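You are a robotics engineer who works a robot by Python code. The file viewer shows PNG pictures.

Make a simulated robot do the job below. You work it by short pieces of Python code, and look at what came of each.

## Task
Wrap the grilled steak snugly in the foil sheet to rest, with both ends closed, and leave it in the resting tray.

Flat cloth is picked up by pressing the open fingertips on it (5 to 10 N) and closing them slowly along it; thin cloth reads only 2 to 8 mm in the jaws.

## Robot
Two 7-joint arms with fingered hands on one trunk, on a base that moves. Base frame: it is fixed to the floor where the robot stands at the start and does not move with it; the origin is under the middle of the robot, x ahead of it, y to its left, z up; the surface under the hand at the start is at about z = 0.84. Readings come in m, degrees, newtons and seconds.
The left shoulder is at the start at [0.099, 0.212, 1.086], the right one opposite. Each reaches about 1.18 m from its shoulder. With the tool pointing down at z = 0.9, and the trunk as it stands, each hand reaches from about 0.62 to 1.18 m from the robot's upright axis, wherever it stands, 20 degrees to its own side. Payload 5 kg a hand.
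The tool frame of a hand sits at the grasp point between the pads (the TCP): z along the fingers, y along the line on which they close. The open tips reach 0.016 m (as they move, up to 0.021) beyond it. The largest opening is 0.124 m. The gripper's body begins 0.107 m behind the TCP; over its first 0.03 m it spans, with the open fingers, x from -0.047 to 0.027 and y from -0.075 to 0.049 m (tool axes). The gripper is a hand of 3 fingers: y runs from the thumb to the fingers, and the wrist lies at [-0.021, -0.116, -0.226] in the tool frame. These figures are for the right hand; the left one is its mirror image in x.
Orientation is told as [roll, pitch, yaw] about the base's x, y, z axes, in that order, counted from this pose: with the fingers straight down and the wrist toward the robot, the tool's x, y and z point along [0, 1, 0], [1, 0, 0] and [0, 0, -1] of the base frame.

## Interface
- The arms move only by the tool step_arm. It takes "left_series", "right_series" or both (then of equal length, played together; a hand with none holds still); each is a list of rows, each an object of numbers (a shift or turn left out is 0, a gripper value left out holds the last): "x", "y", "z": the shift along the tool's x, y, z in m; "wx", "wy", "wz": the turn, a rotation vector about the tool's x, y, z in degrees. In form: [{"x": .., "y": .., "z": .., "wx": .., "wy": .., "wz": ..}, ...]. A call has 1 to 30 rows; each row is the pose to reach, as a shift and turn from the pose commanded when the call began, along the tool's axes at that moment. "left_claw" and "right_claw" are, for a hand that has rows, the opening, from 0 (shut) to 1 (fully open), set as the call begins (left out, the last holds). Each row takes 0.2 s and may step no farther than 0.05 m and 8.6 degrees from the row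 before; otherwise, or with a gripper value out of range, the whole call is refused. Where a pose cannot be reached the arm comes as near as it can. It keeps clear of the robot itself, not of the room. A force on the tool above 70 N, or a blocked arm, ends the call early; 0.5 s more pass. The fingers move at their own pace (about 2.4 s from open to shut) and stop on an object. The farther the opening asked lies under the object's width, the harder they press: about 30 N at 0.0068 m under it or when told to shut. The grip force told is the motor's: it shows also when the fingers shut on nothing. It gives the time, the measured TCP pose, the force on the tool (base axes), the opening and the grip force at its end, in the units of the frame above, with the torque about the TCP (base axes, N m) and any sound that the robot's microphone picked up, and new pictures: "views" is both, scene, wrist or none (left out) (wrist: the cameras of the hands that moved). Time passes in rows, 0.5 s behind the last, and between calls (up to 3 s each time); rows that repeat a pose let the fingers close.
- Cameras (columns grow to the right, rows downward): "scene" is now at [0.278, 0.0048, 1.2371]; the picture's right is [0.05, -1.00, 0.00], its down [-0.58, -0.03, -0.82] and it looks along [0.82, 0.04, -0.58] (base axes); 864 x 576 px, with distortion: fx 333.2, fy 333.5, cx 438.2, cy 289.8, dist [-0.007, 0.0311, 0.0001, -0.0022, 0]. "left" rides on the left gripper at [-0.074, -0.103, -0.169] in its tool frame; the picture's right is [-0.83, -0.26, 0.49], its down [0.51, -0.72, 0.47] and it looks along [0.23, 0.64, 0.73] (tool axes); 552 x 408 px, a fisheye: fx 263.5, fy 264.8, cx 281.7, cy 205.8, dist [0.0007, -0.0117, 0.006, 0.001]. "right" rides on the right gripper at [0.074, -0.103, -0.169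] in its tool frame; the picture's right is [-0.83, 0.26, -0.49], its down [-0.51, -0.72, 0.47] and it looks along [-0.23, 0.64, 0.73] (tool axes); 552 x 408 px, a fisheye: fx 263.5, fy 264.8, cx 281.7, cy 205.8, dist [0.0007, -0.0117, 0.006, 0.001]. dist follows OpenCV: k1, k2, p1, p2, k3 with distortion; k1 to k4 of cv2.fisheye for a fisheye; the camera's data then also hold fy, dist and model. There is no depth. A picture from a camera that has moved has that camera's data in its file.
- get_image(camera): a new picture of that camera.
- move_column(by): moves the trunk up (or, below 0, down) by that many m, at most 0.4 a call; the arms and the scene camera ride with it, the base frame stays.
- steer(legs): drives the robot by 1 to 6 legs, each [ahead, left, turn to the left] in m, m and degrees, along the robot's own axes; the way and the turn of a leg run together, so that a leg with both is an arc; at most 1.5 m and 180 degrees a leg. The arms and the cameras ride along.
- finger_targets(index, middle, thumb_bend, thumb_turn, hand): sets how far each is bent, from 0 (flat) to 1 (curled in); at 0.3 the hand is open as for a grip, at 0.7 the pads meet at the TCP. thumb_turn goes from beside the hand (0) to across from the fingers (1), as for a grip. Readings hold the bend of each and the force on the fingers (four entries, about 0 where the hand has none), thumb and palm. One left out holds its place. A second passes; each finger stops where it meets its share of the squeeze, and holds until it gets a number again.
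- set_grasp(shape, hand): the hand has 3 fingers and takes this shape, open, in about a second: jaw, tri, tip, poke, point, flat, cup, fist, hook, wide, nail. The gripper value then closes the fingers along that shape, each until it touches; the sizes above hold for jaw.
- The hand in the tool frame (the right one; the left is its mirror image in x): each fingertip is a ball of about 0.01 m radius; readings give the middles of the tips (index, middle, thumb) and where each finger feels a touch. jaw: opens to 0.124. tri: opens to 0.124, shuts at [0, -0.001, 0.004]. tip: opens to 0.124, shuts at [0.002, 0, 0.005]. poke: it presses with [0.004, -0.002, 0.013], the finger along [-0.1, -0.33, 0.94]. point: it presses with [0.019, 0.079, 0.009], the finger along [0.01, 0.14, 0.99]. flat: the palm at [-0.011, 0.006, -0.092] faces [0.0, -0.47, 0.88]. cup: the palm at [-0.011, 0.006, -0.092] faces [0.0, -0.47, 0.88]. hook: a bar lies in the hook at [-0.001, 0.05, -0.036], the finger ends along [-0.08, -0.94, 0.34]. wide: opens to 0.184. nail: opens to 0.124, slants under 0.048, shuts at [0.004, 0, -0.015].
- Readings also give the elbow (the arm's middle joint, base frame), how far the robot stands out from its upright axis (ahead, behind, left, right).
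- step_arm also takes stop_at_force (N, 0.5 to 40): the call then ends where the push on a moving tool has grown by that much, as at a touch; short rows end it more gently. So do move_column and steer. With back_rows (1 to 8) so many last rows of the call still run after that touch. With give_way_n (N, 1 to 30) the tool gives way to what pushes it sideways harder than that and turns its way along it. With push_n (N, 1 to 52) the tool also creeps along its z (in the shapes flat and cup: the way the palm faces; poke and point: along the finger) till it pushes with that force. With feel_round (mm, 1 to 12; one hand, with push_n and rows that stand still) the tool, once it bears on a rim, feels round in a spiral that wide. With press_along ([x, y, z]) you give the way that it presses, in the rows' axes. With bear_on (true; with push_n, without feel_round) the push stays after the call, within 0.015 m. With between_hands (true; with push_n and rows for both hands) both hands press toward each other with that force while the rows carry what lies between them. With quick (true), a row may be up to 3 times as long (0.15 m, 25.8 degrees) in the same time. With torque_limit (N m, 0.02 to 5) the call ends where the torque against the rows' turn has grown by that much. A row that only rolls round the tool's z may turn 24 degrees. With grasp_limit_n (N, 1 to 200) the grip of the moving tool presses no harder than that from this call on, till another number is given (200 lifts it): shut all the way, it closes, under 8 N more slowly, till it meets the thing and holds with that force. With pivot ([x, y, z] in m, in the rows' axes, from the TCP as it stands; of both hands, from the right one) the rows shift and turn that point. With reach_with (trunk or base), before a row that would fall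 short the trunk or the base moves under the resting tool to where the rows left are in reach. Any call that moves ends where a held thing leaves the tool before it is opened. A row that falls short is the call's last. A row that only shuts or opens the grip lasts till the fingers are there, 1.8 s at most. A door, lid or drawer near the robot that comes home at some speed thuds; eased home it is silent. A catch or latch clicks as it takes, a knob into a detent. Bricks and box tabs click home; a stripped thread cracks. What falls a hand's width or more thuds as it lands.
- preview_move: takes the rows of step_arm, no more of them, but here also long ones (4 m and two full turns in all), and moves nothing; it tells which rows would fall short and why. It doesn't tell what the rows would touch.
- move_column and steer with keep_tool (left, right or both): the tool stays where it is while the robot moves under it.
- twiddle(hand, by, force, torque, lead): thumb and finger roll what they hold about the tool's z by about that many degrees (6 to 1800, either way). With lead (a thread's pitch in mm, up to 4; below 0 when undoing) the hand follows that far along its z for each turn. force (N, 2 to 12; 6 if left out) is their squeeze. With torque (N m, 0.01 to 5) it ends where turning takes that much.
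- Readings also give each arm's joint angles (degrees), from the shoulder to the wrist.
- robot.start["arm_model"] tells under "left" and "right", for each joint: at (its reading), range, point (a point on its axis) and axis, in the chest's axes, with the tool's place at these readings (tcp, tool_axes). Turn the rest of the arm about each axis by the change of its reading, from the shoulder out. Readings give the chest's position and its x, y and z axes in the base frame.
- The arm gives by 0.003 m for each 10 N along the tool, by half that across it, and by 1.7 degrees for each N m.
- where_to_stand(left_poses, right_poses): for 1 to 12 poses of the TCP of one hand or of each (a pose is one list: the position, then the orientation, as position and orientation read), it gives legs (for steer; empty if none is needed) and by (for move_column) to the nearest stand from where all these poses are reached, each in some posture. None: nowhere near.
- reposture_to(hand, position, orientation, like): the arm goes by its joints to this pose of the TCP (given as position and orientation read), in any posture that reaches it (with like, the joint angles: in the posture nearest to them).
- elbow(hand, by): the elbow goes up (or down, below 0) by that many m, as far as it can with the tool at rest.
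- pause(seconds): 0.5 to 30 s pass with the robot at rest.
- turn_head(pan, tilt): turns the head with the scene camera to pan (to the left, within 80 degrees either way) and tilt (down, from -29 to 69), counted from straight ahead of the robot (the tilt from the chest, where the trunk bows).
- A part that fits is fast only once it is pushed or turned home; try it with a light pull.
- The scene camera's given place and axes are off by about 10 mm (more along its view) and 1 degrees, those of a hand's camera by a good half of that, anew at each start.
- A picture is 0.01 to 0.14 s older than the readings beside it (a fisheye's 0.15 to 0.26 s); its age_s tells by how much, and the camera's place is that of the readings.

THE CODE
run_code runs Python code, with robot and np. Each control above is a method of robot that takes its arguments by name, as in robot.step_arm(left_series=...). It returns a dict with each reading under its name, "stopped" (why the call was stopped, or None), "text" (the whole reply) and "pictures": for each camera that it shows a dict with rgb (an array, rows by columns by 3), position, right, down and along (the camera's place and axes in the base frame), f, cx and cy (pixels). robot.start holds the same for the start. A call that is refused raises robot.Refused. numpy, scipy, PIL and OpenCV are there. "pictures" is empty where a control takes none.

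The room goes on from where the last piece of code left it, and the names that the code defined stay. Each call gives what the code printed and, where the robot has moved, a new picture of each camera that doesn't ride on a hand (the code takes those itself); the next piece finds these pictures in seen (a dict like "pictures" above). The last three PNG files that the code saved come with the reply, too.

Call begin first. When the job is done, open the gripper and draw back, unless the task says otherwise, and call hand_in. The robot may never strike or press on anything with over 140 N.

Request:
begin()

```text
The code runs in /workdir/runs/start0.
time: 0.0
left_position: [0.7271, 0.4131, 1.1219]
left_orientation: [0.0, 0.0, 0.0]
left_wrist_force: [0.4, -0.1, 0.9]
left_torque: [-0.01, 0.01, 0.0]
left_finger_gap: 0.1237
left_finger_force: 0.1
left_shape: jaw
left_bend: [0.3, 0.3, 0.3, 0.97]
left_finger forces: [0.1, 0.1, 0.0, 0.1, 0.1, 0.0]
left_fingertips: [[-0.0091, 0.0709, 0.0043], [0.016, 0.0717, 0.0053], [0.0001, -0.0716, 0.0022]]
left_joint angles: [102.7, 53.1, -19.6, 105.2, 61.6, -111.0, 25.7]
left_elbow: [0.3849, 0.5889, 0.9982]
right_position: [0.661, -0.1688, 1.1606]
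right_orientation: [0.1, -0.1, 0.0]
right_wrist_force: [-0.1, 0.2, 0.1]
right_torque: [-0.04, 0.0, 0.01]
right_finger_gap: 0.1237
right_finger_force: 0.1
right_shape: jaw
right_bend: [0.3, 0.3, 0.3, 0.97]
right_finger forces: [0.1, 0.0, 0.0, 0.1, 0.0, 0.1]
right_fingertips: [[0.0089, 0.071, 0.0045], [-0.0168, 0.0719, 0.0047], [-0.0003, -0.0718, 0.002]]
right_joint angles: [125.2, 43.4, -46.1, 117.7, -108.2, 115.0, -120.3]
right_elbow: [0.4636, -0.5224, 1.1046]
trunk travel left (down, up): [-0.275, 0.288]
robot x, y, heading: [0.0023, -0.0003, 0.0]
stands out: [0.822, 0.297, 0.682, 0.615]
chest position: [0.0831, -0.0004, 1.0976]
chest axes: [[0.8074, 0.0, -0.59], [0.0, 1.0, 0.0], [0.59, 0.0, 0.8074]]
head pan, tilt: [2.8, 35.3]
at 0 s; pictures: scene
```

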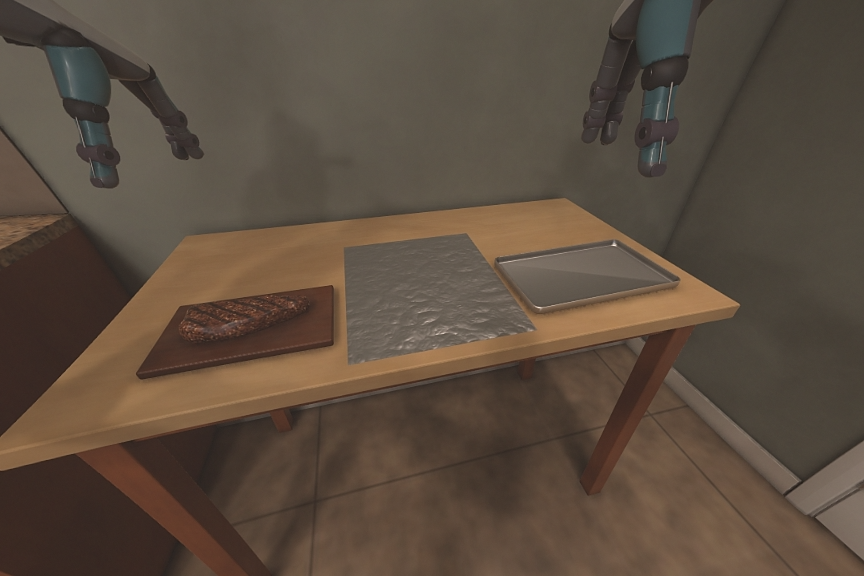

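```python
import numpy as np, cv2, json
from PIL import Image
print(robot.start.keys())
print(robot.start['arm_model'])
r=robot.get_image(camera='scene')
p=r['pictures']['scene']
print({k:v for k,v in p.items() if k!='rgb'})
Image.fromarray(p['rgb']).resize((1728,1152),Image.LANCZOS).save('s.png')
for c in ['left','right']:
    r=robot.get_image(camera=c)
    q=r['pictures'][c]
    print({k:v for k,v in q.items() if k!='rgb'})
    Image.fromarray(q['rgb']).resize((1104,816),Image.LANCZOS).save(c+'.png')
```

```text
dict_keys(['stopped', 'text', 'time', 'left_position', 'left_orientation', 'left_wrist_force', 'left_torque', 'left_finger_gap', 'left_finger_force', 'left_shape', 'left_bend', 'left_finger forces', 'left_fingertips', 'left_joint angles', 'left_elbow', 'right_position', 'right_orientation', 'right_wrist_force', 'right_torque', 'right_finger_gap', 'right_finger_force', 'right_shape', 'right_bend', 'right_finger forces', 'right_fingertips', 'right_joint angles', 'right_elbow', 'trunk travel left (down, up)', 'robot x, y, heading', 'stands out', 'chest position', 'chest axes', 'head pan, tilt', 'pictures', 'arm_model'])
{'left': {'at': [102.68, 53.12, -19.65, 105.18, 61.61, -111.02, 25.67], 'range': [[-66.0, 170.0], [-23.0, 147.0], [-147.0, 147.0], [2.0, 144.0], [-164.0, 164.0], [-115.0, 115.0], [-172.0, 172.0]], 'point': [[0.02, 0.1279, 0.0], [0.02, 0.2117, 0.0], [0.104, 0.3265, 0.0189], [0.3021, 0.5871, 0.0981], [0.3088, 0.5558, 0.2404], [0.2789, 0.4345, 0.5134], [0.3316, 0.4345, 0.4975]], 'axis': [[0.0, -1.0, 0.0], [-0.2195, 0.0, 0.9756], [-0.5855, -0.7999, -0.1317], [0.8088, -0.5652, -0.1627], [0.0996, 0.4043, -0.9092], [-0.1254, -0.9014, -0.4145], [-0.9571, 0.0, 0.2896]], 'slides': [False, False, False, False, False, False, False], 'tcp': [0.5055, 0.4131, 0.3997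], 'tool_axes': [[0.0, 1.0, -0.0001], [0.8073, 0.0001, 0.5901], [0.5901, -0.0001, -0.8073]]}, 'right': {'at': [125.25, 43.45, -46.06, 117.67, -108.19, 114.96, -120.35], 'range': [[-66.0, 170.0], [-23.0, 147.0], [-147.0, 147.0], [2.0, 144.0], [-164.0, 164.0], [-115.0, 115.0], [-172.0, 172.0]], 'point': [[0.02, -0.128, 0.0], [0.02, -0.2117, 0.0], [0.1051, -0.3104, 0.0601], [0.3038, -0.522, 0.231], [0.2843, -0.4246, 0.3378], [0.2027, -0.1896, 0.5061], [0.2553, -0.1896, 0.4902]], 'axis': [[0.0, -1.0, 0.0], [0.5771, 0.0, -0.8167], [0.5929, -0.6877, 0.419], [-0.8053, -0.5037, 0.3127], [-0.2718, 0.7823, 0.5604], [-0.2493, 0.5052, -0.8262], [0.9574, 0.0, -0.2889]], 'slides': [False, False, False, False, False, False, False], 'tcp': [0.4293, -0.1683, 0.3925], 'tool_axes': [[0.0, 1.0, 0.0], [0.8069, 0.0, 0.5907], [0.5907, 0.0, -0.8069]]}}
{'position': array([0.278 , 0.0048, 1.2371]), 'right': array([ 0.0485, -0.9988,  0.    ]), 'down': array([-0.5766, -0.028 , -0.8165]), 'along': array([ 0.8156,  0.0396, -0.5773]), 'f': 333.2, 'cx': 438.2, 'cy': 289.8, 'fy': 333.5, 'dist': array([-0.007 ,  0.0311,  0.0001, -0.0022,  0.    ]), 'model': 'radial', 'age_s': 0.029}
{'position': array([0.6239, 0.3384, 1.2919]), 'right': array([-0.2619, -0.83  , -0.4926]), 'down': array([-0.7215,  0.5073, -0.4713]), 'along': array([ 0.641 ,  0.2319, -0.7317]), 'f': 263.5, 'cx': 281.7, 'cy': 205.8, 'fy': 264.8, 'dist': array([ 0.0007, -0.0117,  0.006 ,  0.001 ]), 'model': 'fisheye', 'age_s': 0.191}
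{'position': array([ 0.558 , -0.0952,  1.3296]), 'right': array([ 0.2613, -0.8297,  0.4934]), 'down': array([-0.7212, -0.5074, -0.4715]), 'along': array([ 0.6415, -0.2326, -0.731 ]), 'f': 263.5, 'cx': 281.7, 'cy': 205.8, 'fy': 264.8, 'dist': array([ 0.0007, -0.0117,  0.006 ,  0.001 ]), 'model': 'fisheye', 'age_s': 0.208}
at 0 s; pictures: s.png, left.png, right.png
```

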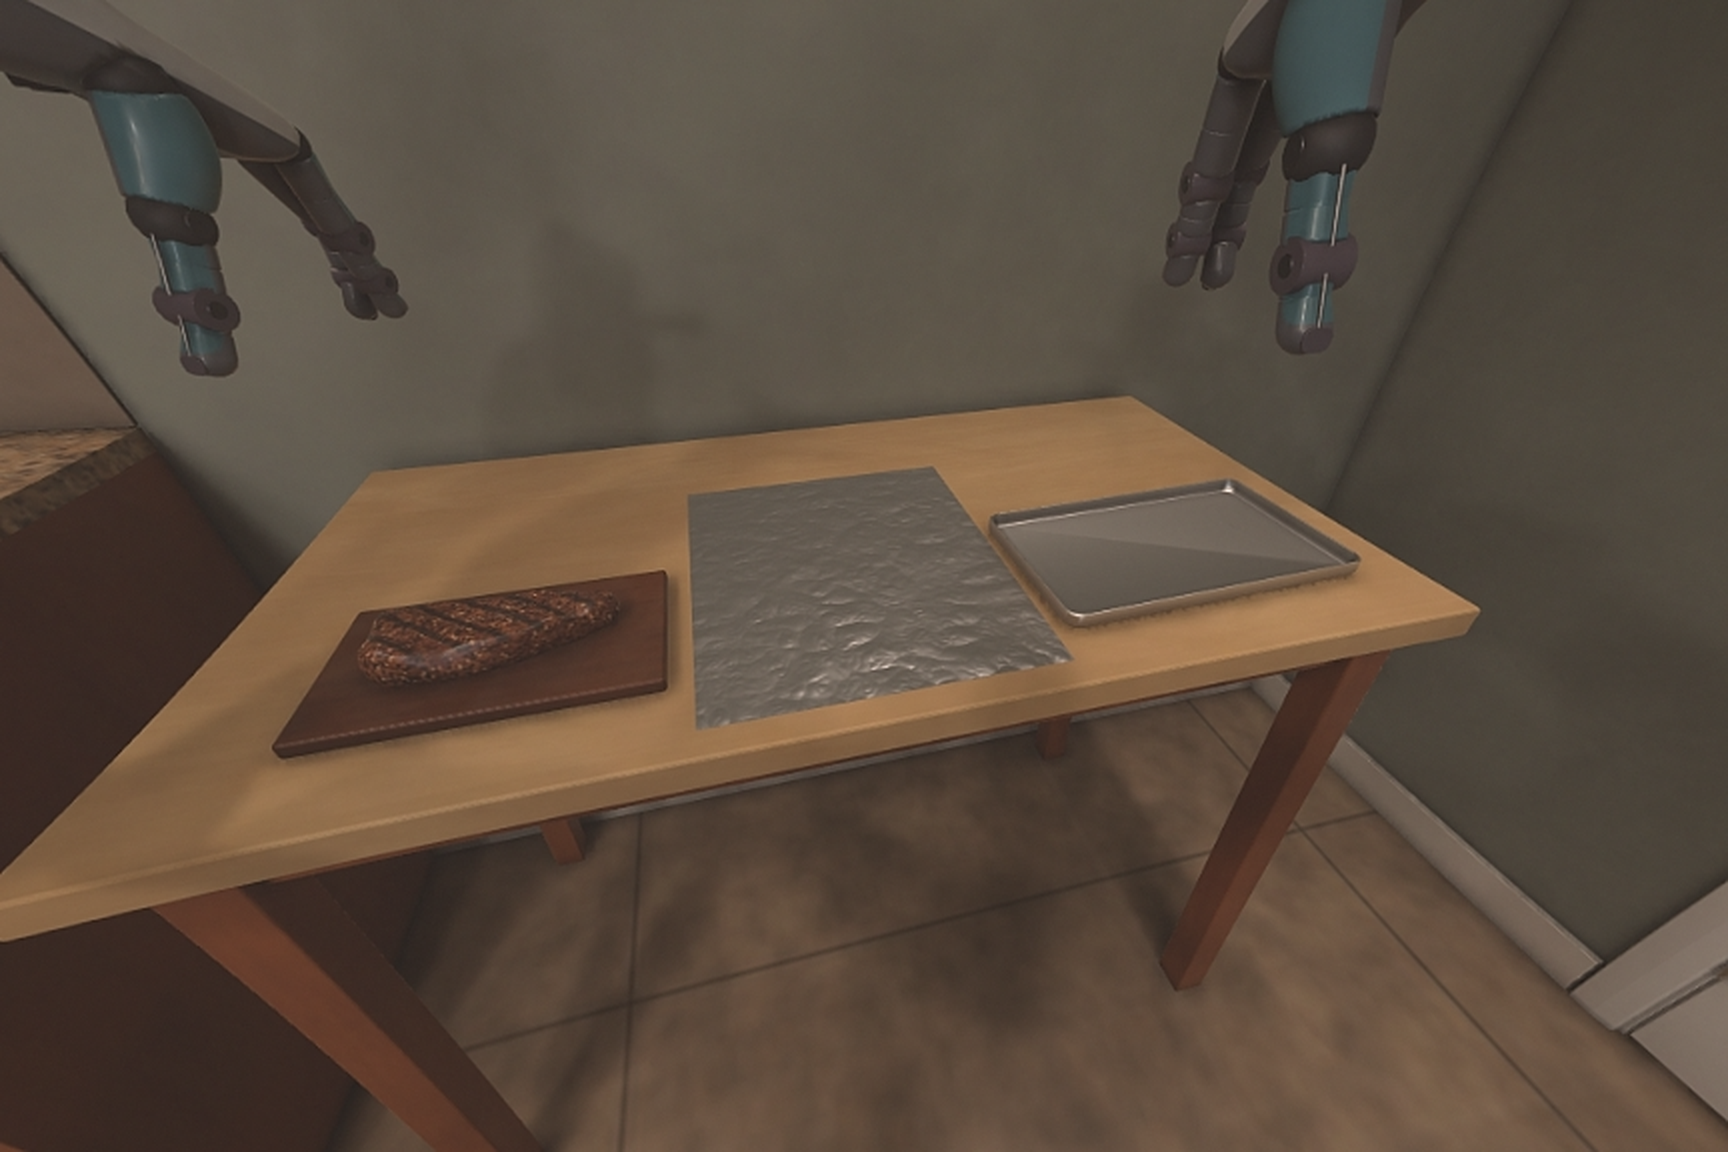

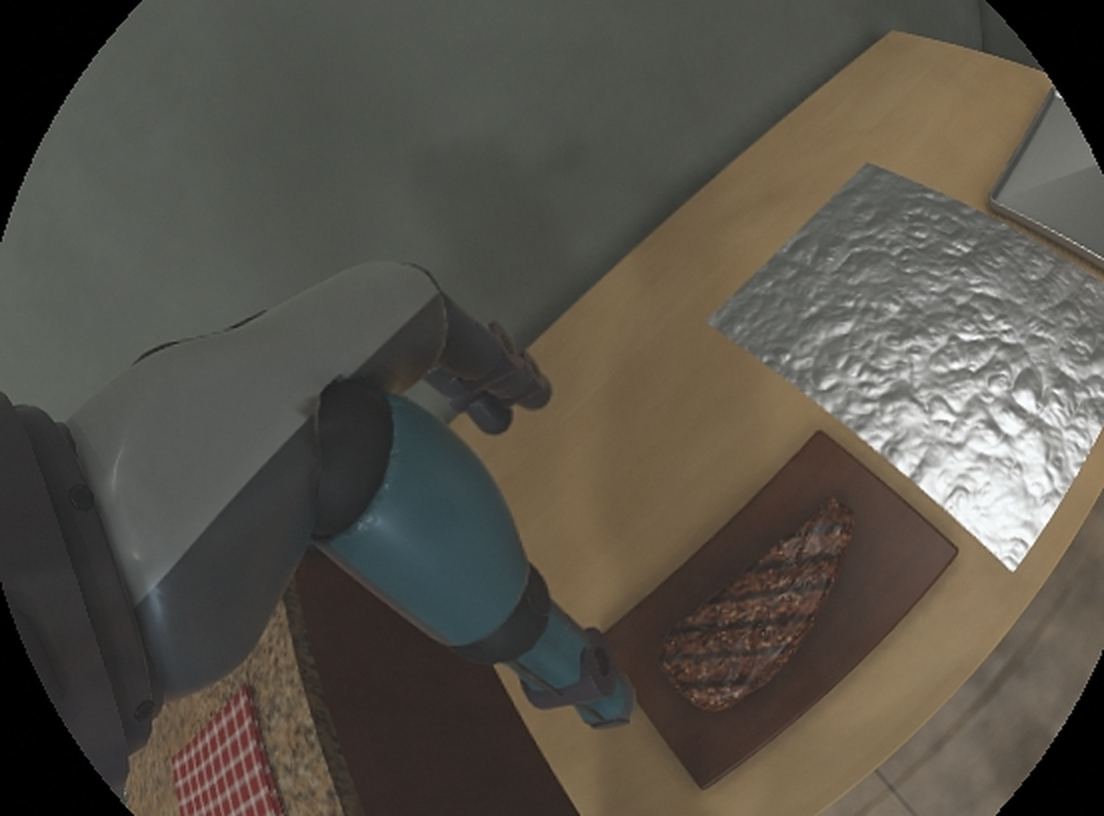

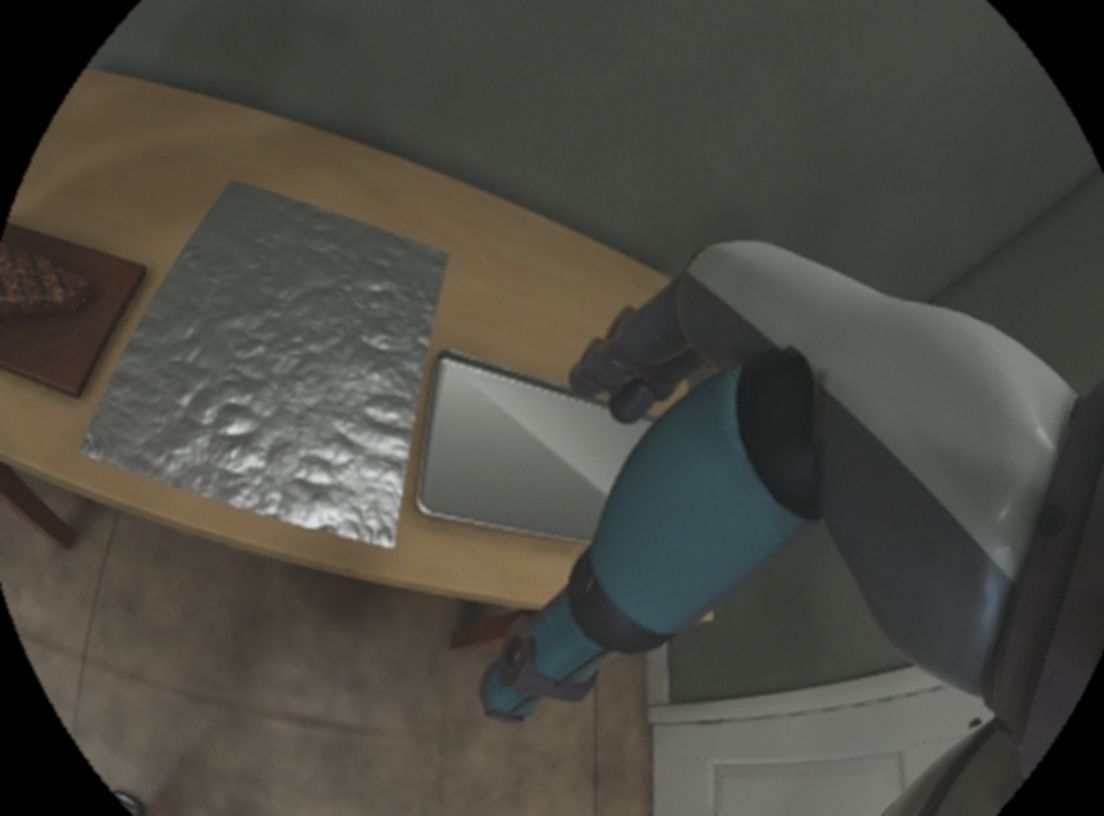

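```python
from scipy.spatial.transform import Rotation as Rot
def camR(p): return np.array([p['right'],p['down'],p['along']])
def Kmat(p): return np.array([[p['f'],0,p['cx']],[0,p.get('fy',p['f']),p['cy']],[0,0,1]])
def proj(p,X):
    X=np.asarray(X,float).reshape(-1,3)
    c=(X-p['position'])@camR(p).T
    d=np.array(p['dist'])
    if p['model']=='fisheye':
        r=np.hypot(c[:,0],c[:,1]); th=np.arctan2(r,c[:,2])
        td=th*(1+d[0]*th**2+d[1]*th**4+d[2]*th**6+d[3]*th**8)
        x=c[:,0]/np.maximum(r,1e-9)*td; y=c[:,1]/np.maximum(r,1e-9)*td
    else:
        z=np.maximum(c[:,2],1e-3)
        a=c[:,0]/z;b=c[:,1]/z;r2=a*a+b*b
        k=1+d[0]*r2+d[1]*r2**2+d[4]*r2**3
        x=a*k+2*d[2]*a*b+d[3]*(r2+2*a*a); y=b*k+d[2]*(r2+2*b*b)+2*d[3]*a*b
    return np.stack([x*p['f']+p['cx'],y*p['fy']+p['cy']],1)
def ray(p,uv):
    uv=np.asarray(uv,float).reshape(-1,1,2)
    if p['model']=='fisheye':
        x=(uv[:,0,0]-p['cx'])/p['f'];y=(uv[:,0,1]-p['cy'])/p['fy']
        td=np.hypot(x,y);th=td.copy();d=p['dist']
        for _ in range(20):
            th=td/(1+d[0]*th**2+d[1]*th**4+d[2]*th**6+d[3]*th**8)
        c=np.stack([x/td*np.sin(th),y/td*np.sin(th),np.cos(th)],1)
    else:
        n=cv2.undistortPointsIter(uv,Kmat(p),np.array(p['dist']),None,None,(3,50,1e-9)).reshape(-1,2)
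        c=np.c_[n,np.ones(len(n))]; c/=np.linalg.norm(c,axis=1)[:,None]
    return c@camR(p)
def bp(p,uv,z):
    d=ray(p,uv); t=(z-p['position'][2])/d[:,2]
    return p['position']+d*t[:,None]
def tri(obs):
    A=np.zeros((3,3));b=np.zeros(3)
    for p,uv in obs:
        d=ray(p,uv)[0];M=np.eye(3)-np.outer(d,d);A+=M;b+=M@p['position']
    X=np.linalg.solve(A,b)
    return X,[np.round(proj(p,X)[0]-uv,1) for p,uv in obs]
S0=p
L0=robot.get_image(camera='left')['pictures']['left']
R0=robot.get_image(camera='right')['pictures']['right']
h=lambda *a:np.array(a)/2-0.25
np.set_printoptions(precision=4,suppress=True,linewidth=160)
print('foil FL',tri([(S0,h(688,494)),(L0,h(709,321)),(R0,h(232,180))]))
print('foil FR',tri([(S0,h(933,466)),(L0,h(867,163)),(R0,h(448,254))]))
print('foil NL',tri([(S0,h(696,729)),(L0,h(1013,572)),(R0,h(82,453))]))
print('foil NR',tri([(S0,h(1074,660)),(R0,h(395,548))]))
for n,uv in dict(FL=(688,494),FR=(933,466),NL=(696,729),NR=(1074,660),tFL=(372,473),tFR=(1130,396),tNR=(1479,609),tNL=(0,893)).items():
    print(n,bp(S0,h(*uv),0.84))
```

```text
foil FL (array([1.0139, 0.2852, 0.849 ]), [array([-3.2, -3. ]), array([-0.1,  0.2]), array([1.4, 3.5])])
foil FR (array([ 1.1071, -0.023 ,  0.8474]), [array([-2.9, -1.9]), array([-0.3, -0.4]), array([1.4, 3.4])])
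foil NL (array([0.6314, 0.1721, 0.8395]), [array([-5. , -0.4]), array([ 0.5, -2.1]), array([1.7, 2.6])])
foil NR (array([ 0.7254, -0.1424,  0.8418]), [array([-3.1, -0.9]), array([1.9, 2.1])])
FL [[1.0152 0.279  0.84  ]]
FR [[ 1.1115 -0.0313  0.84  ]]
NL [[0.6304 0.1638 0.84  ]]
NR [[ 0.7254 -0.148   0.84  ]]
tFL [[1.051  0.7078 0.84  ]]
tFR [[ 1.4003 -0.3716  0.84  ]]
tNR [[ 0.8192 -0.5506  0.84  ]]
tNL [[0.4938 0.5337 0.84  ]]
at 0 s; pictures: none, as the robot has not moved
```

```python
TH=np.radians(16.7)
U=np.array([np.cos(TH),np.sin(TH),0]);V=np.array([-np.sin(TH),np.cos(TH),0]);Z=np.array([0,0,1.])
C0=np.array([0.870,0.069,0.0])
def W(u,v,z): return C0+u*U+v*V+z*Z
def Tb(X):
    X=np.asarray(X)-C0
    return np.stack([X@U,X@V,X[...,2]],-1)
def top(p,z=0.84,ur=(-0.3,0.3),vr=(-0.6,0.6),res=0.001,grid=0.05,gain=1.0):
    us=np.arange(ur[1],ur[0],-res);vs=np.arange(vr[1],vr[0],-res)
    uu,vv=np.meshgrid(us,vs,indexing='ij')
    X=C0+uu[...,None]*U+vv[...,None]*V+z*Z
    px=proj(p,X.reshape(-1,3)).reshape(len(us),len(vs),2).astype(np.float32)
    im=cv2.remap(p['rgb'],px[...,0],px[...,1],cv2.INTER_CUBIC)
    im=np.clip(im.astype(float)*gain,0,255).astype(np.uint8)
    if grid:
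        ov=im.copy()
        for u in np.arange(np.ceil(ur[0]/grid)*grid,ur[1],grid):
            y=int(round((ur[1]-u)/res));cv2.line(ov,(0,y),(im.shape[1],y),(0,255,255),1)
        for v in np.arange(np.ceil(vr[0]/grid)*grid,vr[1],grid):
            x=int(round((vr[1]-v)/res));cv2.line(ov,(x,0),(x,im.shape[0]),(0,255,255),1)
        im=cv2.addWeighted(im,0.78,ov,0.22,0)
        for u in np.arange(np.ceil(ur[0]/grid)*grid,ur[1],grid):
            y=int(round((ur[1]-u)/res));cv2.putText(im,'%.2f'%u,(2,y-2),0,0.4,(255,255,0),1)
        for v in np.arange(np.ceil(vr[0]/grid)*grid,vr[1],grid):
            x=int(round((vr[1]-v)/res));cv2.putText(im,'%.2f'%v,(x+2,12),0,0.4,(255,255,0),1)
    return im
def save(im,n,s=1):
    I=Image.fromarray(im)
    if s!=1:I=I.resize((int(I.width*s),int(I.height*s)),Image.LANCZOS)
    I.save(n)
save(top(S0,gain=1.3),'a.png');save(top(L0,z=0.86,gain=1.3),'b.png');save(top(R0,gain=1.3),'c.png')
```

```text
at 0 s; pictures: a.png, b.png, c.png
```

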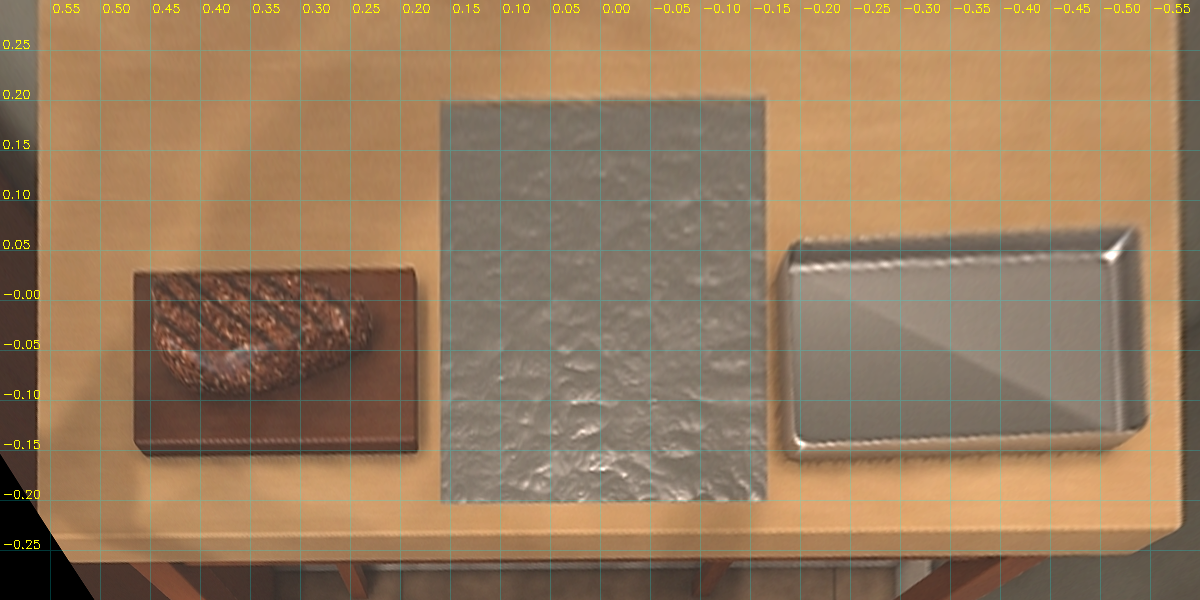

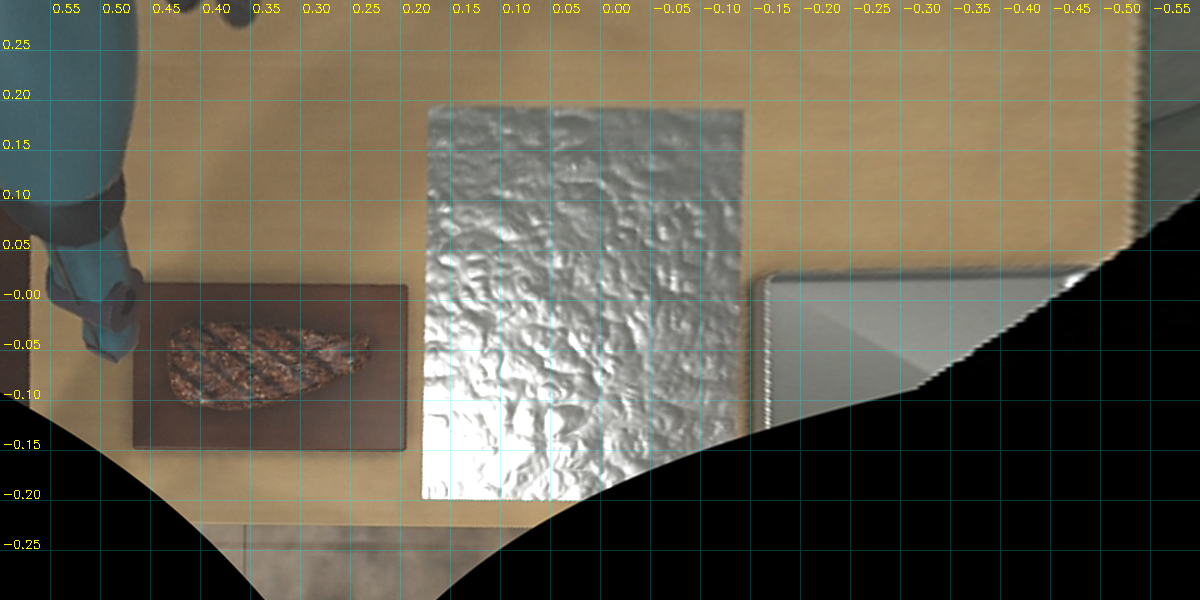

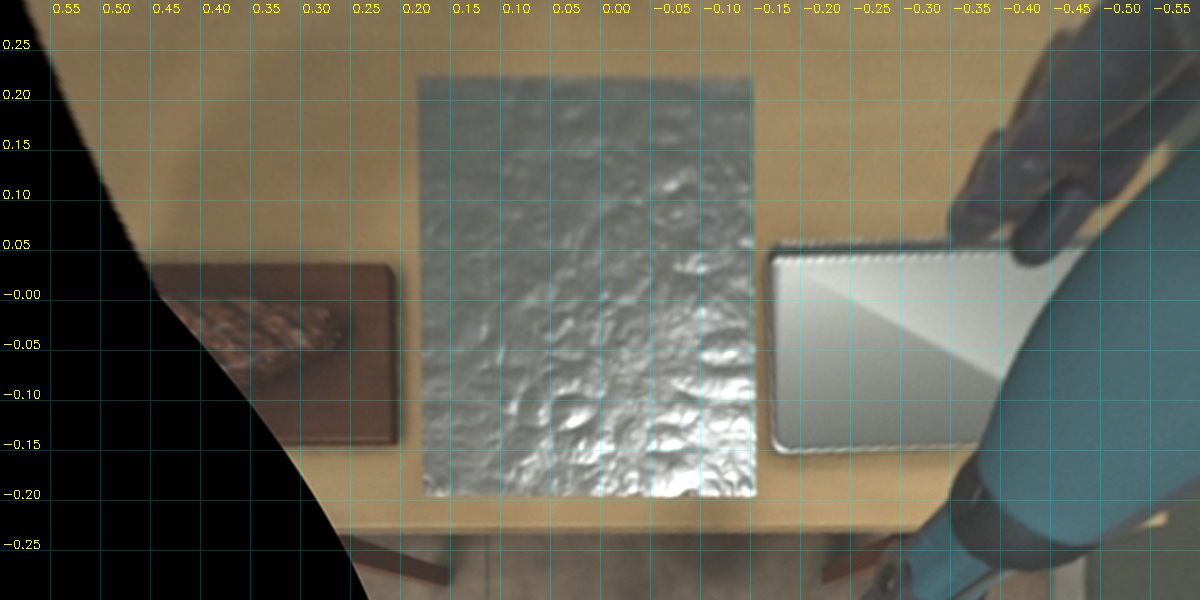

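```python
print(Tb(bp(S0,[h(1350,760),h(1570,995),h(1260,690),h(430,880),h(340,1140)],0.0)))
r=robot.turn_head(pan=-55,tilt=35);A=r['pictures']['scene'];save(A['rgb'],'a.png')
r=robot.turn_head(pan=60,tilt=35);B=r['pictures']['scene'];save(B['rgb'],'b.png')
r=robot.turn_head(pan=10,tilt=35);S1=r['pictures']['scene']
print(r['text'])
```

```text
[[ 0.1465 -1.2068  0.    ]
 [-0.3319 -1.1517  0.    ]
 [ 0.3903 -1.1648  0.    ]
 [ 0.3389  0.7766  0.    ]
 [-0.0576  0.7728  0.    ]]
time: 5.6
left_position: [0.7271, 0.4131, 1.1219]
left_orientation: [0.0, 0.0, 0.0]
left_wrist_force: [0.9, -0.4, -0.6]
left_torque: [0.01, 0.02, -0.02]
left_finger_gap: 0.1237
left_finger_force: 0.1
left_shape: jaw
left_bend: [0.3, 0.3, 0.3, 0.97]
left_finger forces: [0.0, 0.0, 0.1, 0.0, 0.0, 0.0]
left_fingertips: [[-0.0091, 0.0709, 0.0043], [0.016, 0.0717, 0.0053], [0.0001, -0.0716, 0.0022]]
left_joint angles: [102.7, 53.1, -19.6, 105.2, 61.6, -111.0, 25.7]
left_elbow: [0.3849, 0.5889, 0.9982]
right_position: [0.661, -0.1688, 1.1606]
right_orientation: [0.1, -0.2, 0.0]
right_wrist_force: [0.4, 0.6, -0.3]
right_torque: [0.0, 0.03, 0.0]
right_finger_gap: 0.1235
right_finger_force: 0.0
right_shape: jaw
right_bend: [0.3, 0.3, 0.3, 0.97]
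right_finger forces: [0.0, 0.1, 0.0, 0.0, 0.0, 0.1]
right_fingertips: [[0.0089, 0.071, 0.0045], [-0.0168, 0.0719, 0.0047], [-0.0003, -0.0718, 0.002]]
right_joint angles: [125.2, 43.4, -46.1, 117.7, -108.2, 115.0, -120.3]
right_elbow: [0.4636, -0.5224, 1.1046]
trunk travel left (down, up): [-0.275, 0.288]
robot x, y, heading: [0.0023, -0.0003, 0.0]
stands out: [0.822, 0.297, 0.682, 0.615]
chest position: [0.0831, -0.0004, 1.0976]
chest axes: [[0.8074, 0.0, -0.59], [0.0, 1.0, 0.0], [0.59, 0.0, 0.8074]]
head pan, tilt: [10.0, 35.0]
at 6 s; pictures: scene, a.png, b.png
```

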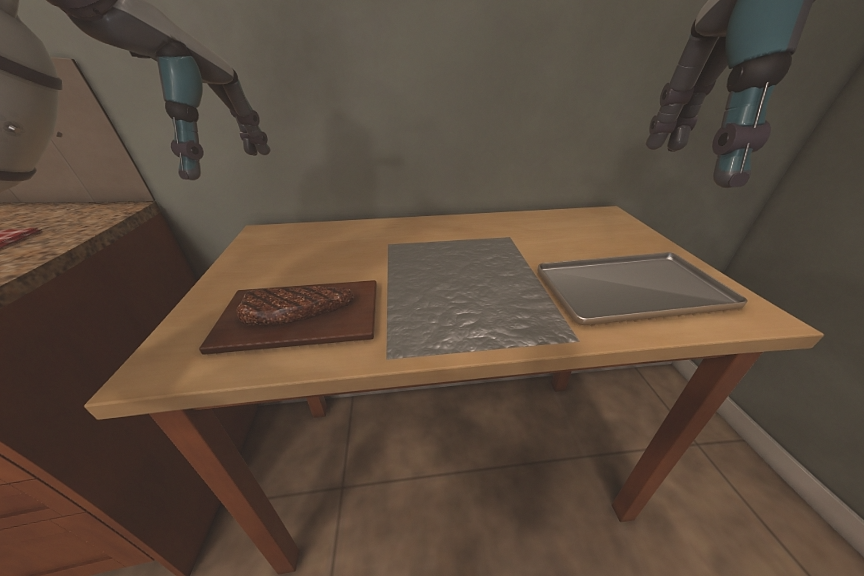

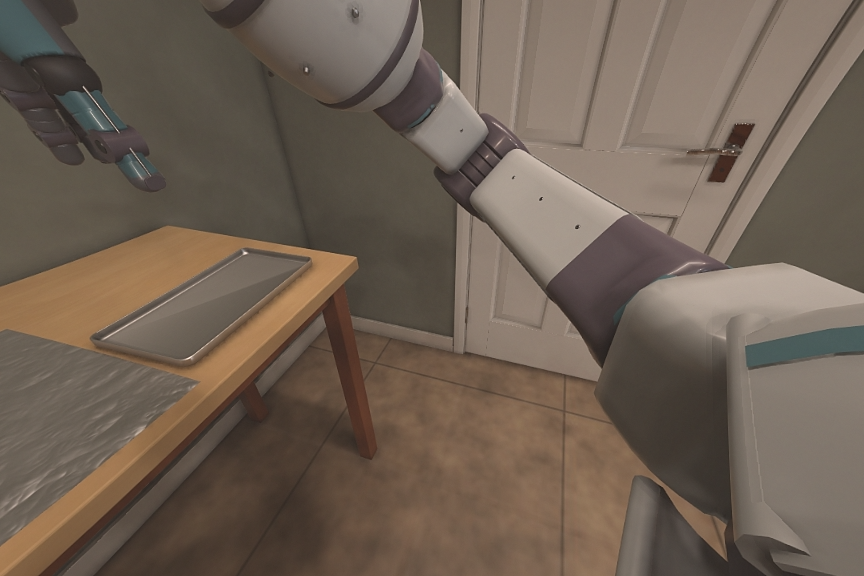

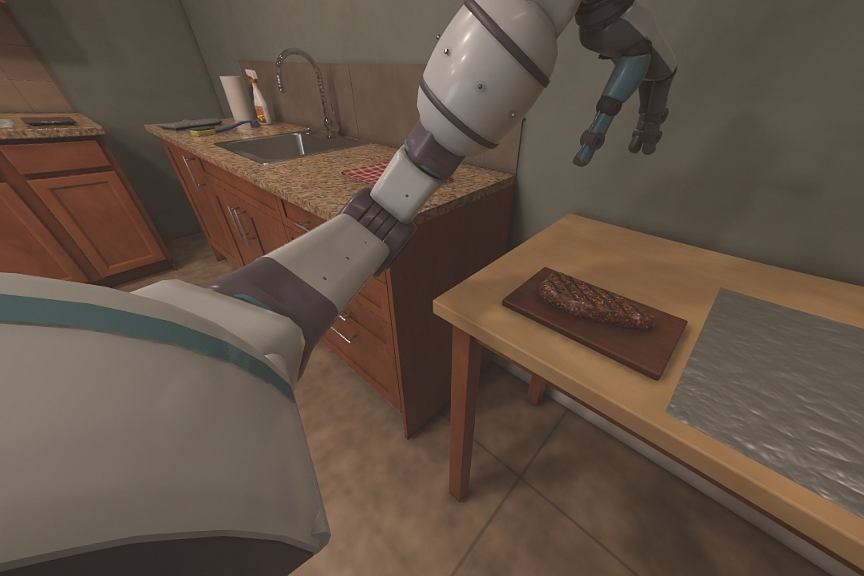

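```python
r=robot.steer(legs=[[0,-0.10,0],[0,0,16.7],[0.02,-0.085,0]])
print(r['text'])
r=robot.turn_head(pan=0,tilt=35);S2=r['pictures']['scene']
ST=r
R0m=np.array([[0,1,0],[1,0,0],[0,0,-1.]]).T
def Rof(rpy): return Rot.from_euler('xyz',rpy,degrees=True).as_matrix()@R0m
def rpy_of(R): return Rot.from_matrix(R@R0m.T).as_euler('xyz',degrees=True)
print(Tb(np.array([*r['robot x, y, heading'][:2],0])))
save(top(S2,gain=1.3),'a.png')
```

```text
time: 9.2
left_position: [0.6172, 0.4331, 1.122]
left_orientation: [-0.1, 0.0, 16.8]
left_wrist_force: [-0.2, 1.3, 0.0]
left_torque: [0.0, -0.03, -0.02]
left_finger_gap: 0.1239
left_finger_force: 0.0
left_shape: jaw
left_bend: [0.3, 0.3, 0.3, 0.97]
left_finger forces: [0.1, 0.0, 0.0, 0.0, 0.1, 0.0]
left_fingertips: [[-0.0091, 0.0709, 0.0043], [0.016, 0.0717, 0.0053], [0.0001, -0.0716, 0.0022]]
left_joint angles: [102.7, 53.1, -19.6, 105.2, 61.6, -111.0, 25.7]
left_elbow: [0.2427, 0.4962, 1.0001]
right_position: [0.7247, -0.1428, 1.1623]
right_orientation: [-0.1, -0.1, 17.0]
right_wrist_force: [0.2, 1.2, 0.6]
right_torque: [-0.07, 0.0, 0.03]
right_finger_gap: 0.1235
right_finger_force: 0.0
right_shape: jaw
right_bend: [0.3, 0.3, 0.3, 0.97]
right_finger forces: [0.1, 0.0, 0.1, 0.0, 0.0, 0.0]
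right_fingertips: [[0.0089, 0.071, 0.0045], [-0.0168, 0.0719, 0.0047], [-0.0003, -0.0718, 0.002]]
right_joint angles: [125.2, 43.4, -46.1, 117.7, -108.2, 115.0, -120.3]
right_elbow: [0.6386, -0.5394, 1.1016]
trunk travel left (down, up): [-0.275, 0.288]
robot x, y, heading: [0.0421, -0.1754, 17.1]
stands out: [0.822, 0.297, 0.683, 0.614]
chest position: [0.1226, -0.1498, 1.0974]
chest axes: [[0.773, 0.2336, -0.5898], [-0.29, 0.957, -0.001], [0.5642, 0.1719, 0.8075]]
head pan, tilt: [10.0, 35.0]
[-0.8631  0.0034  0.    ]
at 10 s; pictures: scene, a.png
```

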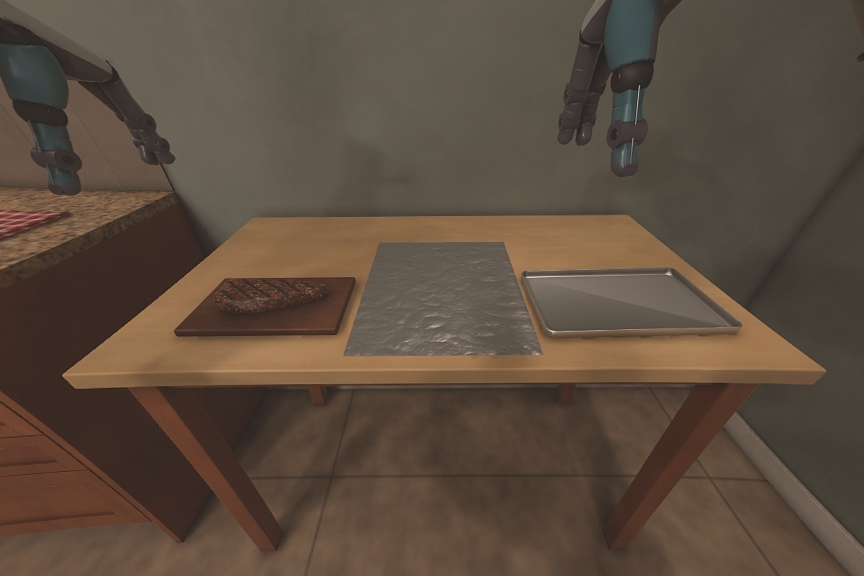

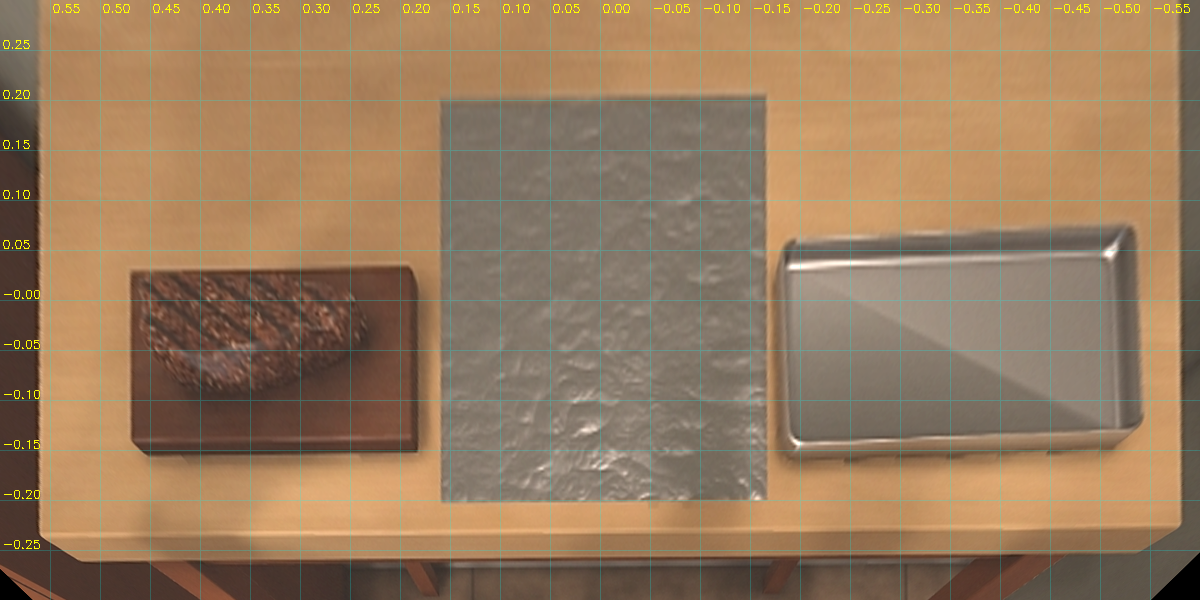

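```python
from scipy.spatial.transform import Slerp
RzT=Rot.from_euler('z',TH).as_matrix()
def Rt(yaw=0,pitch=0,roll=0):
    # tool orientation in table axes: roll about u, pitch about v, yaw about z
    return RzT@Rot.from_euler('xyz',[roll,pitch,yaw],degrees=True).as_matrix()@R0m
CMD={}
def meas(hd,r=None):
    r=r or ST
    return np.array(r[hd+'_position'],float),Rof(r[hd+'_orientation'])
def sync(hd=None):
    for k in ([hd] if hd else ['left','right']): CMD[k]=meas(k)
sync()
def interp(P0,Ra,wps,step,rstep):
    out=[]
    for (P1,Rb) in wps:
        if Rb is None: Rb=Ra
        rv=Rot.from_matrix(Ra.T@Rb).as_rotvec()
        n=max(1,int(np.ceil(max(np.linalg.norm(P1-P0)/step,np.degrees(np.linalg.norm(rv))/rstep)-1e-6)))
        for i in range(1,n+1):
            out.append((P0+(P1-P0)*i/n,Ra@Rot.from_rotvec(rv*i/n).as_matrix()))
        P0,Ra=P1,Rb
    return out
def rows_of(base,poses):
    P0,Ra=base;rows=[]
    for P,Rr in poses:
        d=Ra.T@(P-P0);w=np.degrees(Rot.from_matrix(Ra.T@Rr).as_rotvec())
        rows.append(dict(x=float(d[0]),y=float(d[1]),z=float(d[2]),wx=float(w[0]),wy=float(w[1]),wz=float(w[2])))
    return rows
def rep(r=None,hs=('left','right')):
    r=r or ST
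    for hd in hs:
        P,Rr=meas(hd,r)
        e=Rot.from_matrix(RzT.T@Rr@R0m.T).as_euler('xyz',degrees=True)
        F=RzT.T@np.array(r[hd+'_wrist_force'])
        print(hd[0].upper(),'uvz',np.round(Tb(P),4),'rpy',np.round(e,1),'F',np.round(F,1),'gap',r[hd+'_finger_gap'],'gf',r[hd+'_finger_force'],'ff',r[hd+'_finger forces'],'q',np.round(r[hd+'_joint angles']).astype(int))
    if r.get('stopped'): print('STOPPED',r['stopped'])
    for l in r['text'].split('\n'):
        if not any(l.startswith(k) for k in ['time','left_','right_','trunk','robot x','stands','chest','head']): print('>>',l)
def go(L=None,R=None,lc=None,rc=None,step=0.03,rstep=6,hold=0,quiet=False,**kw):
    global ST
    seq={}
    for hd,w in (('left',L),('right',R)):
        if w is None: continue
        if isinstance(w,tuple): w=[w]
        seq[hd]=interp(*CMD[hd],w,step,rstep) if len(w) else [CMD[hd]]
    if len(seq)==2 and len(seq['left'])!=len(seq['right']):
        n=max(len(s) for s in seq.values())
        for hd in seq:
            s=[CMD[hd]]+seq[hd]
            if len(s)-1<n:
                t=np.linspace(0,1,len(s));tt=np.linspace(0,1,n+1)[1:]
                Ps=np.array([a for a,b in s]);sl=Slerp(t,Rot.from_matrix([b for a,b in s]))
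                seq[hd]=[(np.array([np.interp(x,t,Ps[:,k]) for k in range(3)]),sl(x).as_matrix()) for x in tt]
    for hd in seq: seq[hd]=seq[hd]+[seq[hd][-1]]*hold
    n=len(next(iter(seq.values())))
    for i in range(0,n,30):
        a=dict(kw)
        for hd in seq: a[hd+'_series']=rows_of(CMD[hd],seq[hd][i:i+30])
        if lc is not None: a['left_claw']=float(lc)
        if rc is not None: a['right_claw']=float(rc)
        ST=robot.step_arm(**a)
        for hd in seq:
            CMD[hd]=seq[hd][min(i+30,n)-1]
            if ST['stopped'] or 'push_n' in kw or 'give_way_n' in kw: sync(hd)
            elif np.linalg.norm(meas(hd)[0]-CMD[hd][0])>0.012: print('!! far from cmd',hd,Tb(CMD[hd][0]));sync(hd)
        if ST['stopped']: break
    if not quiet: rep(hs=list(seq))
    return ST
def prev(hd,wps,step=0.05,rstep=8):
    if isinstance(wps,tuple): wps=[wps]
    r=robot.preview_move(**{hd+'_series':rows_of(CMD[hd],wps)})
    print(r['text'])
def pic(c): return robot.get_image(camera=c)['pictures'][c]
CAL=[('left',L0),('right',R0),('scene',S0),('scene',S1),('scene',S2)]
prev('left',(W(-0.06,0.33,1.02),Rt()))
prev('right',(W(-0.0,-0.2,1.02),Rt()))
```

```text
every row is in reach
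left fingertips at the last pose, as now bent (base frame): [[0.787, 0.381, 1.016], [0.78, 0.405, 1.015], [0.648, 0.348, 1.018]]
every row is in reach
right fingertips at the last pose, as now bent (base frame): [[0.992, -0.093, 1.016], [1.0, -0.117, 1.015], [0.858, -0.143, 1.017]]
at 10 s; pictures: scene
```

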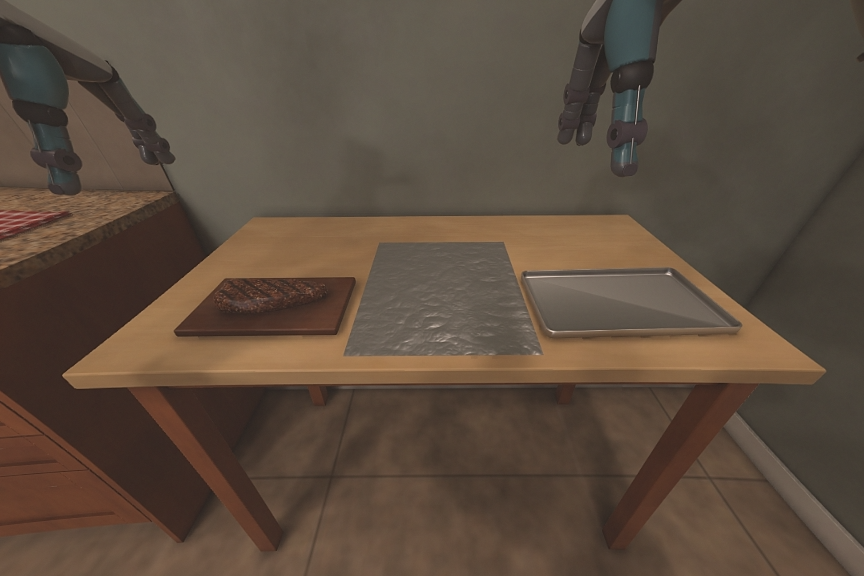

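```python
go(L=(W(-0.06,0.33,1.02),Rt()),R=(W(-0.05,-0.25,1.02),Rt()))
robot.pause(seconds=0.5)
L1=pic('left');R1=pic('right')
save(L1['rgb'],'a.png',2);save(R1['rgb'],'b.png',2)
go(L=(W(-0.06,0.16,1.0),Rt()),R=(W(-0.06,-0.10,1.0),Rt()))
robot.pause(seconds=0.5)
L2=pic('left');R2=pic('right');S3=pic('scene')
save(np.hstack([L2['rgb'],R2['rgb']]),'c.png',2)
```

```text
L uvz [-0.0608  0.3305  1.0207] rpy [0. 0. 0.] F [-0.2 -0.1  0. ] gap 0.1239 gf 0.0 ff [0.0, 0.0, 0.1, 0.0, 0.1, 0.0] q [100  49 -33 104  55 -99  33]
R uvz [-0.0498 -0.2499  1.0194] rpy [0.  0.  0.2] F [-0.6  0.2 -1.4] gap 0.1236 gf 0.1 ff [0.0, 0.0, 0.1, 0.0, 0.0, 0.0] q [ 120   52  -62  105 -116   88 -134]
>> left joints allow a turn about the tool's z of: [190.0, -150.0]
>> right joints allow a turn about the tool's z of: [270.0, -30.0]
L uvz [-0.0596  0.162   0.9998] rpy [0.  0.  0.1] F [ 0.4 -1.1 -0.2] gap 0.1239 gf 0.1 ff [0.1, 0.1, 0.1, 0.0, 0.0, 0.1] q [ 104   35  -42  107   47 -105   46]
R uvz [-0.0594 -0.0996  1.    ] rpy [ 0.  -0.1  0.2] F [-0.5 -0.  -0.4] gap 0.1236 gf 0.0 ff [0.1, 0.1, 0.0, 0.0, 0.0, 0.1] q [ 121   39  -66  106 -122   93 -121]
>> left joints allow a turn about the tool's z of: [200.0, -140.0]
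>> right joints allow a turn about the tool's z of: [280.0, -40.0]
at 16 s; pictures: scene, a.png, b.png
```

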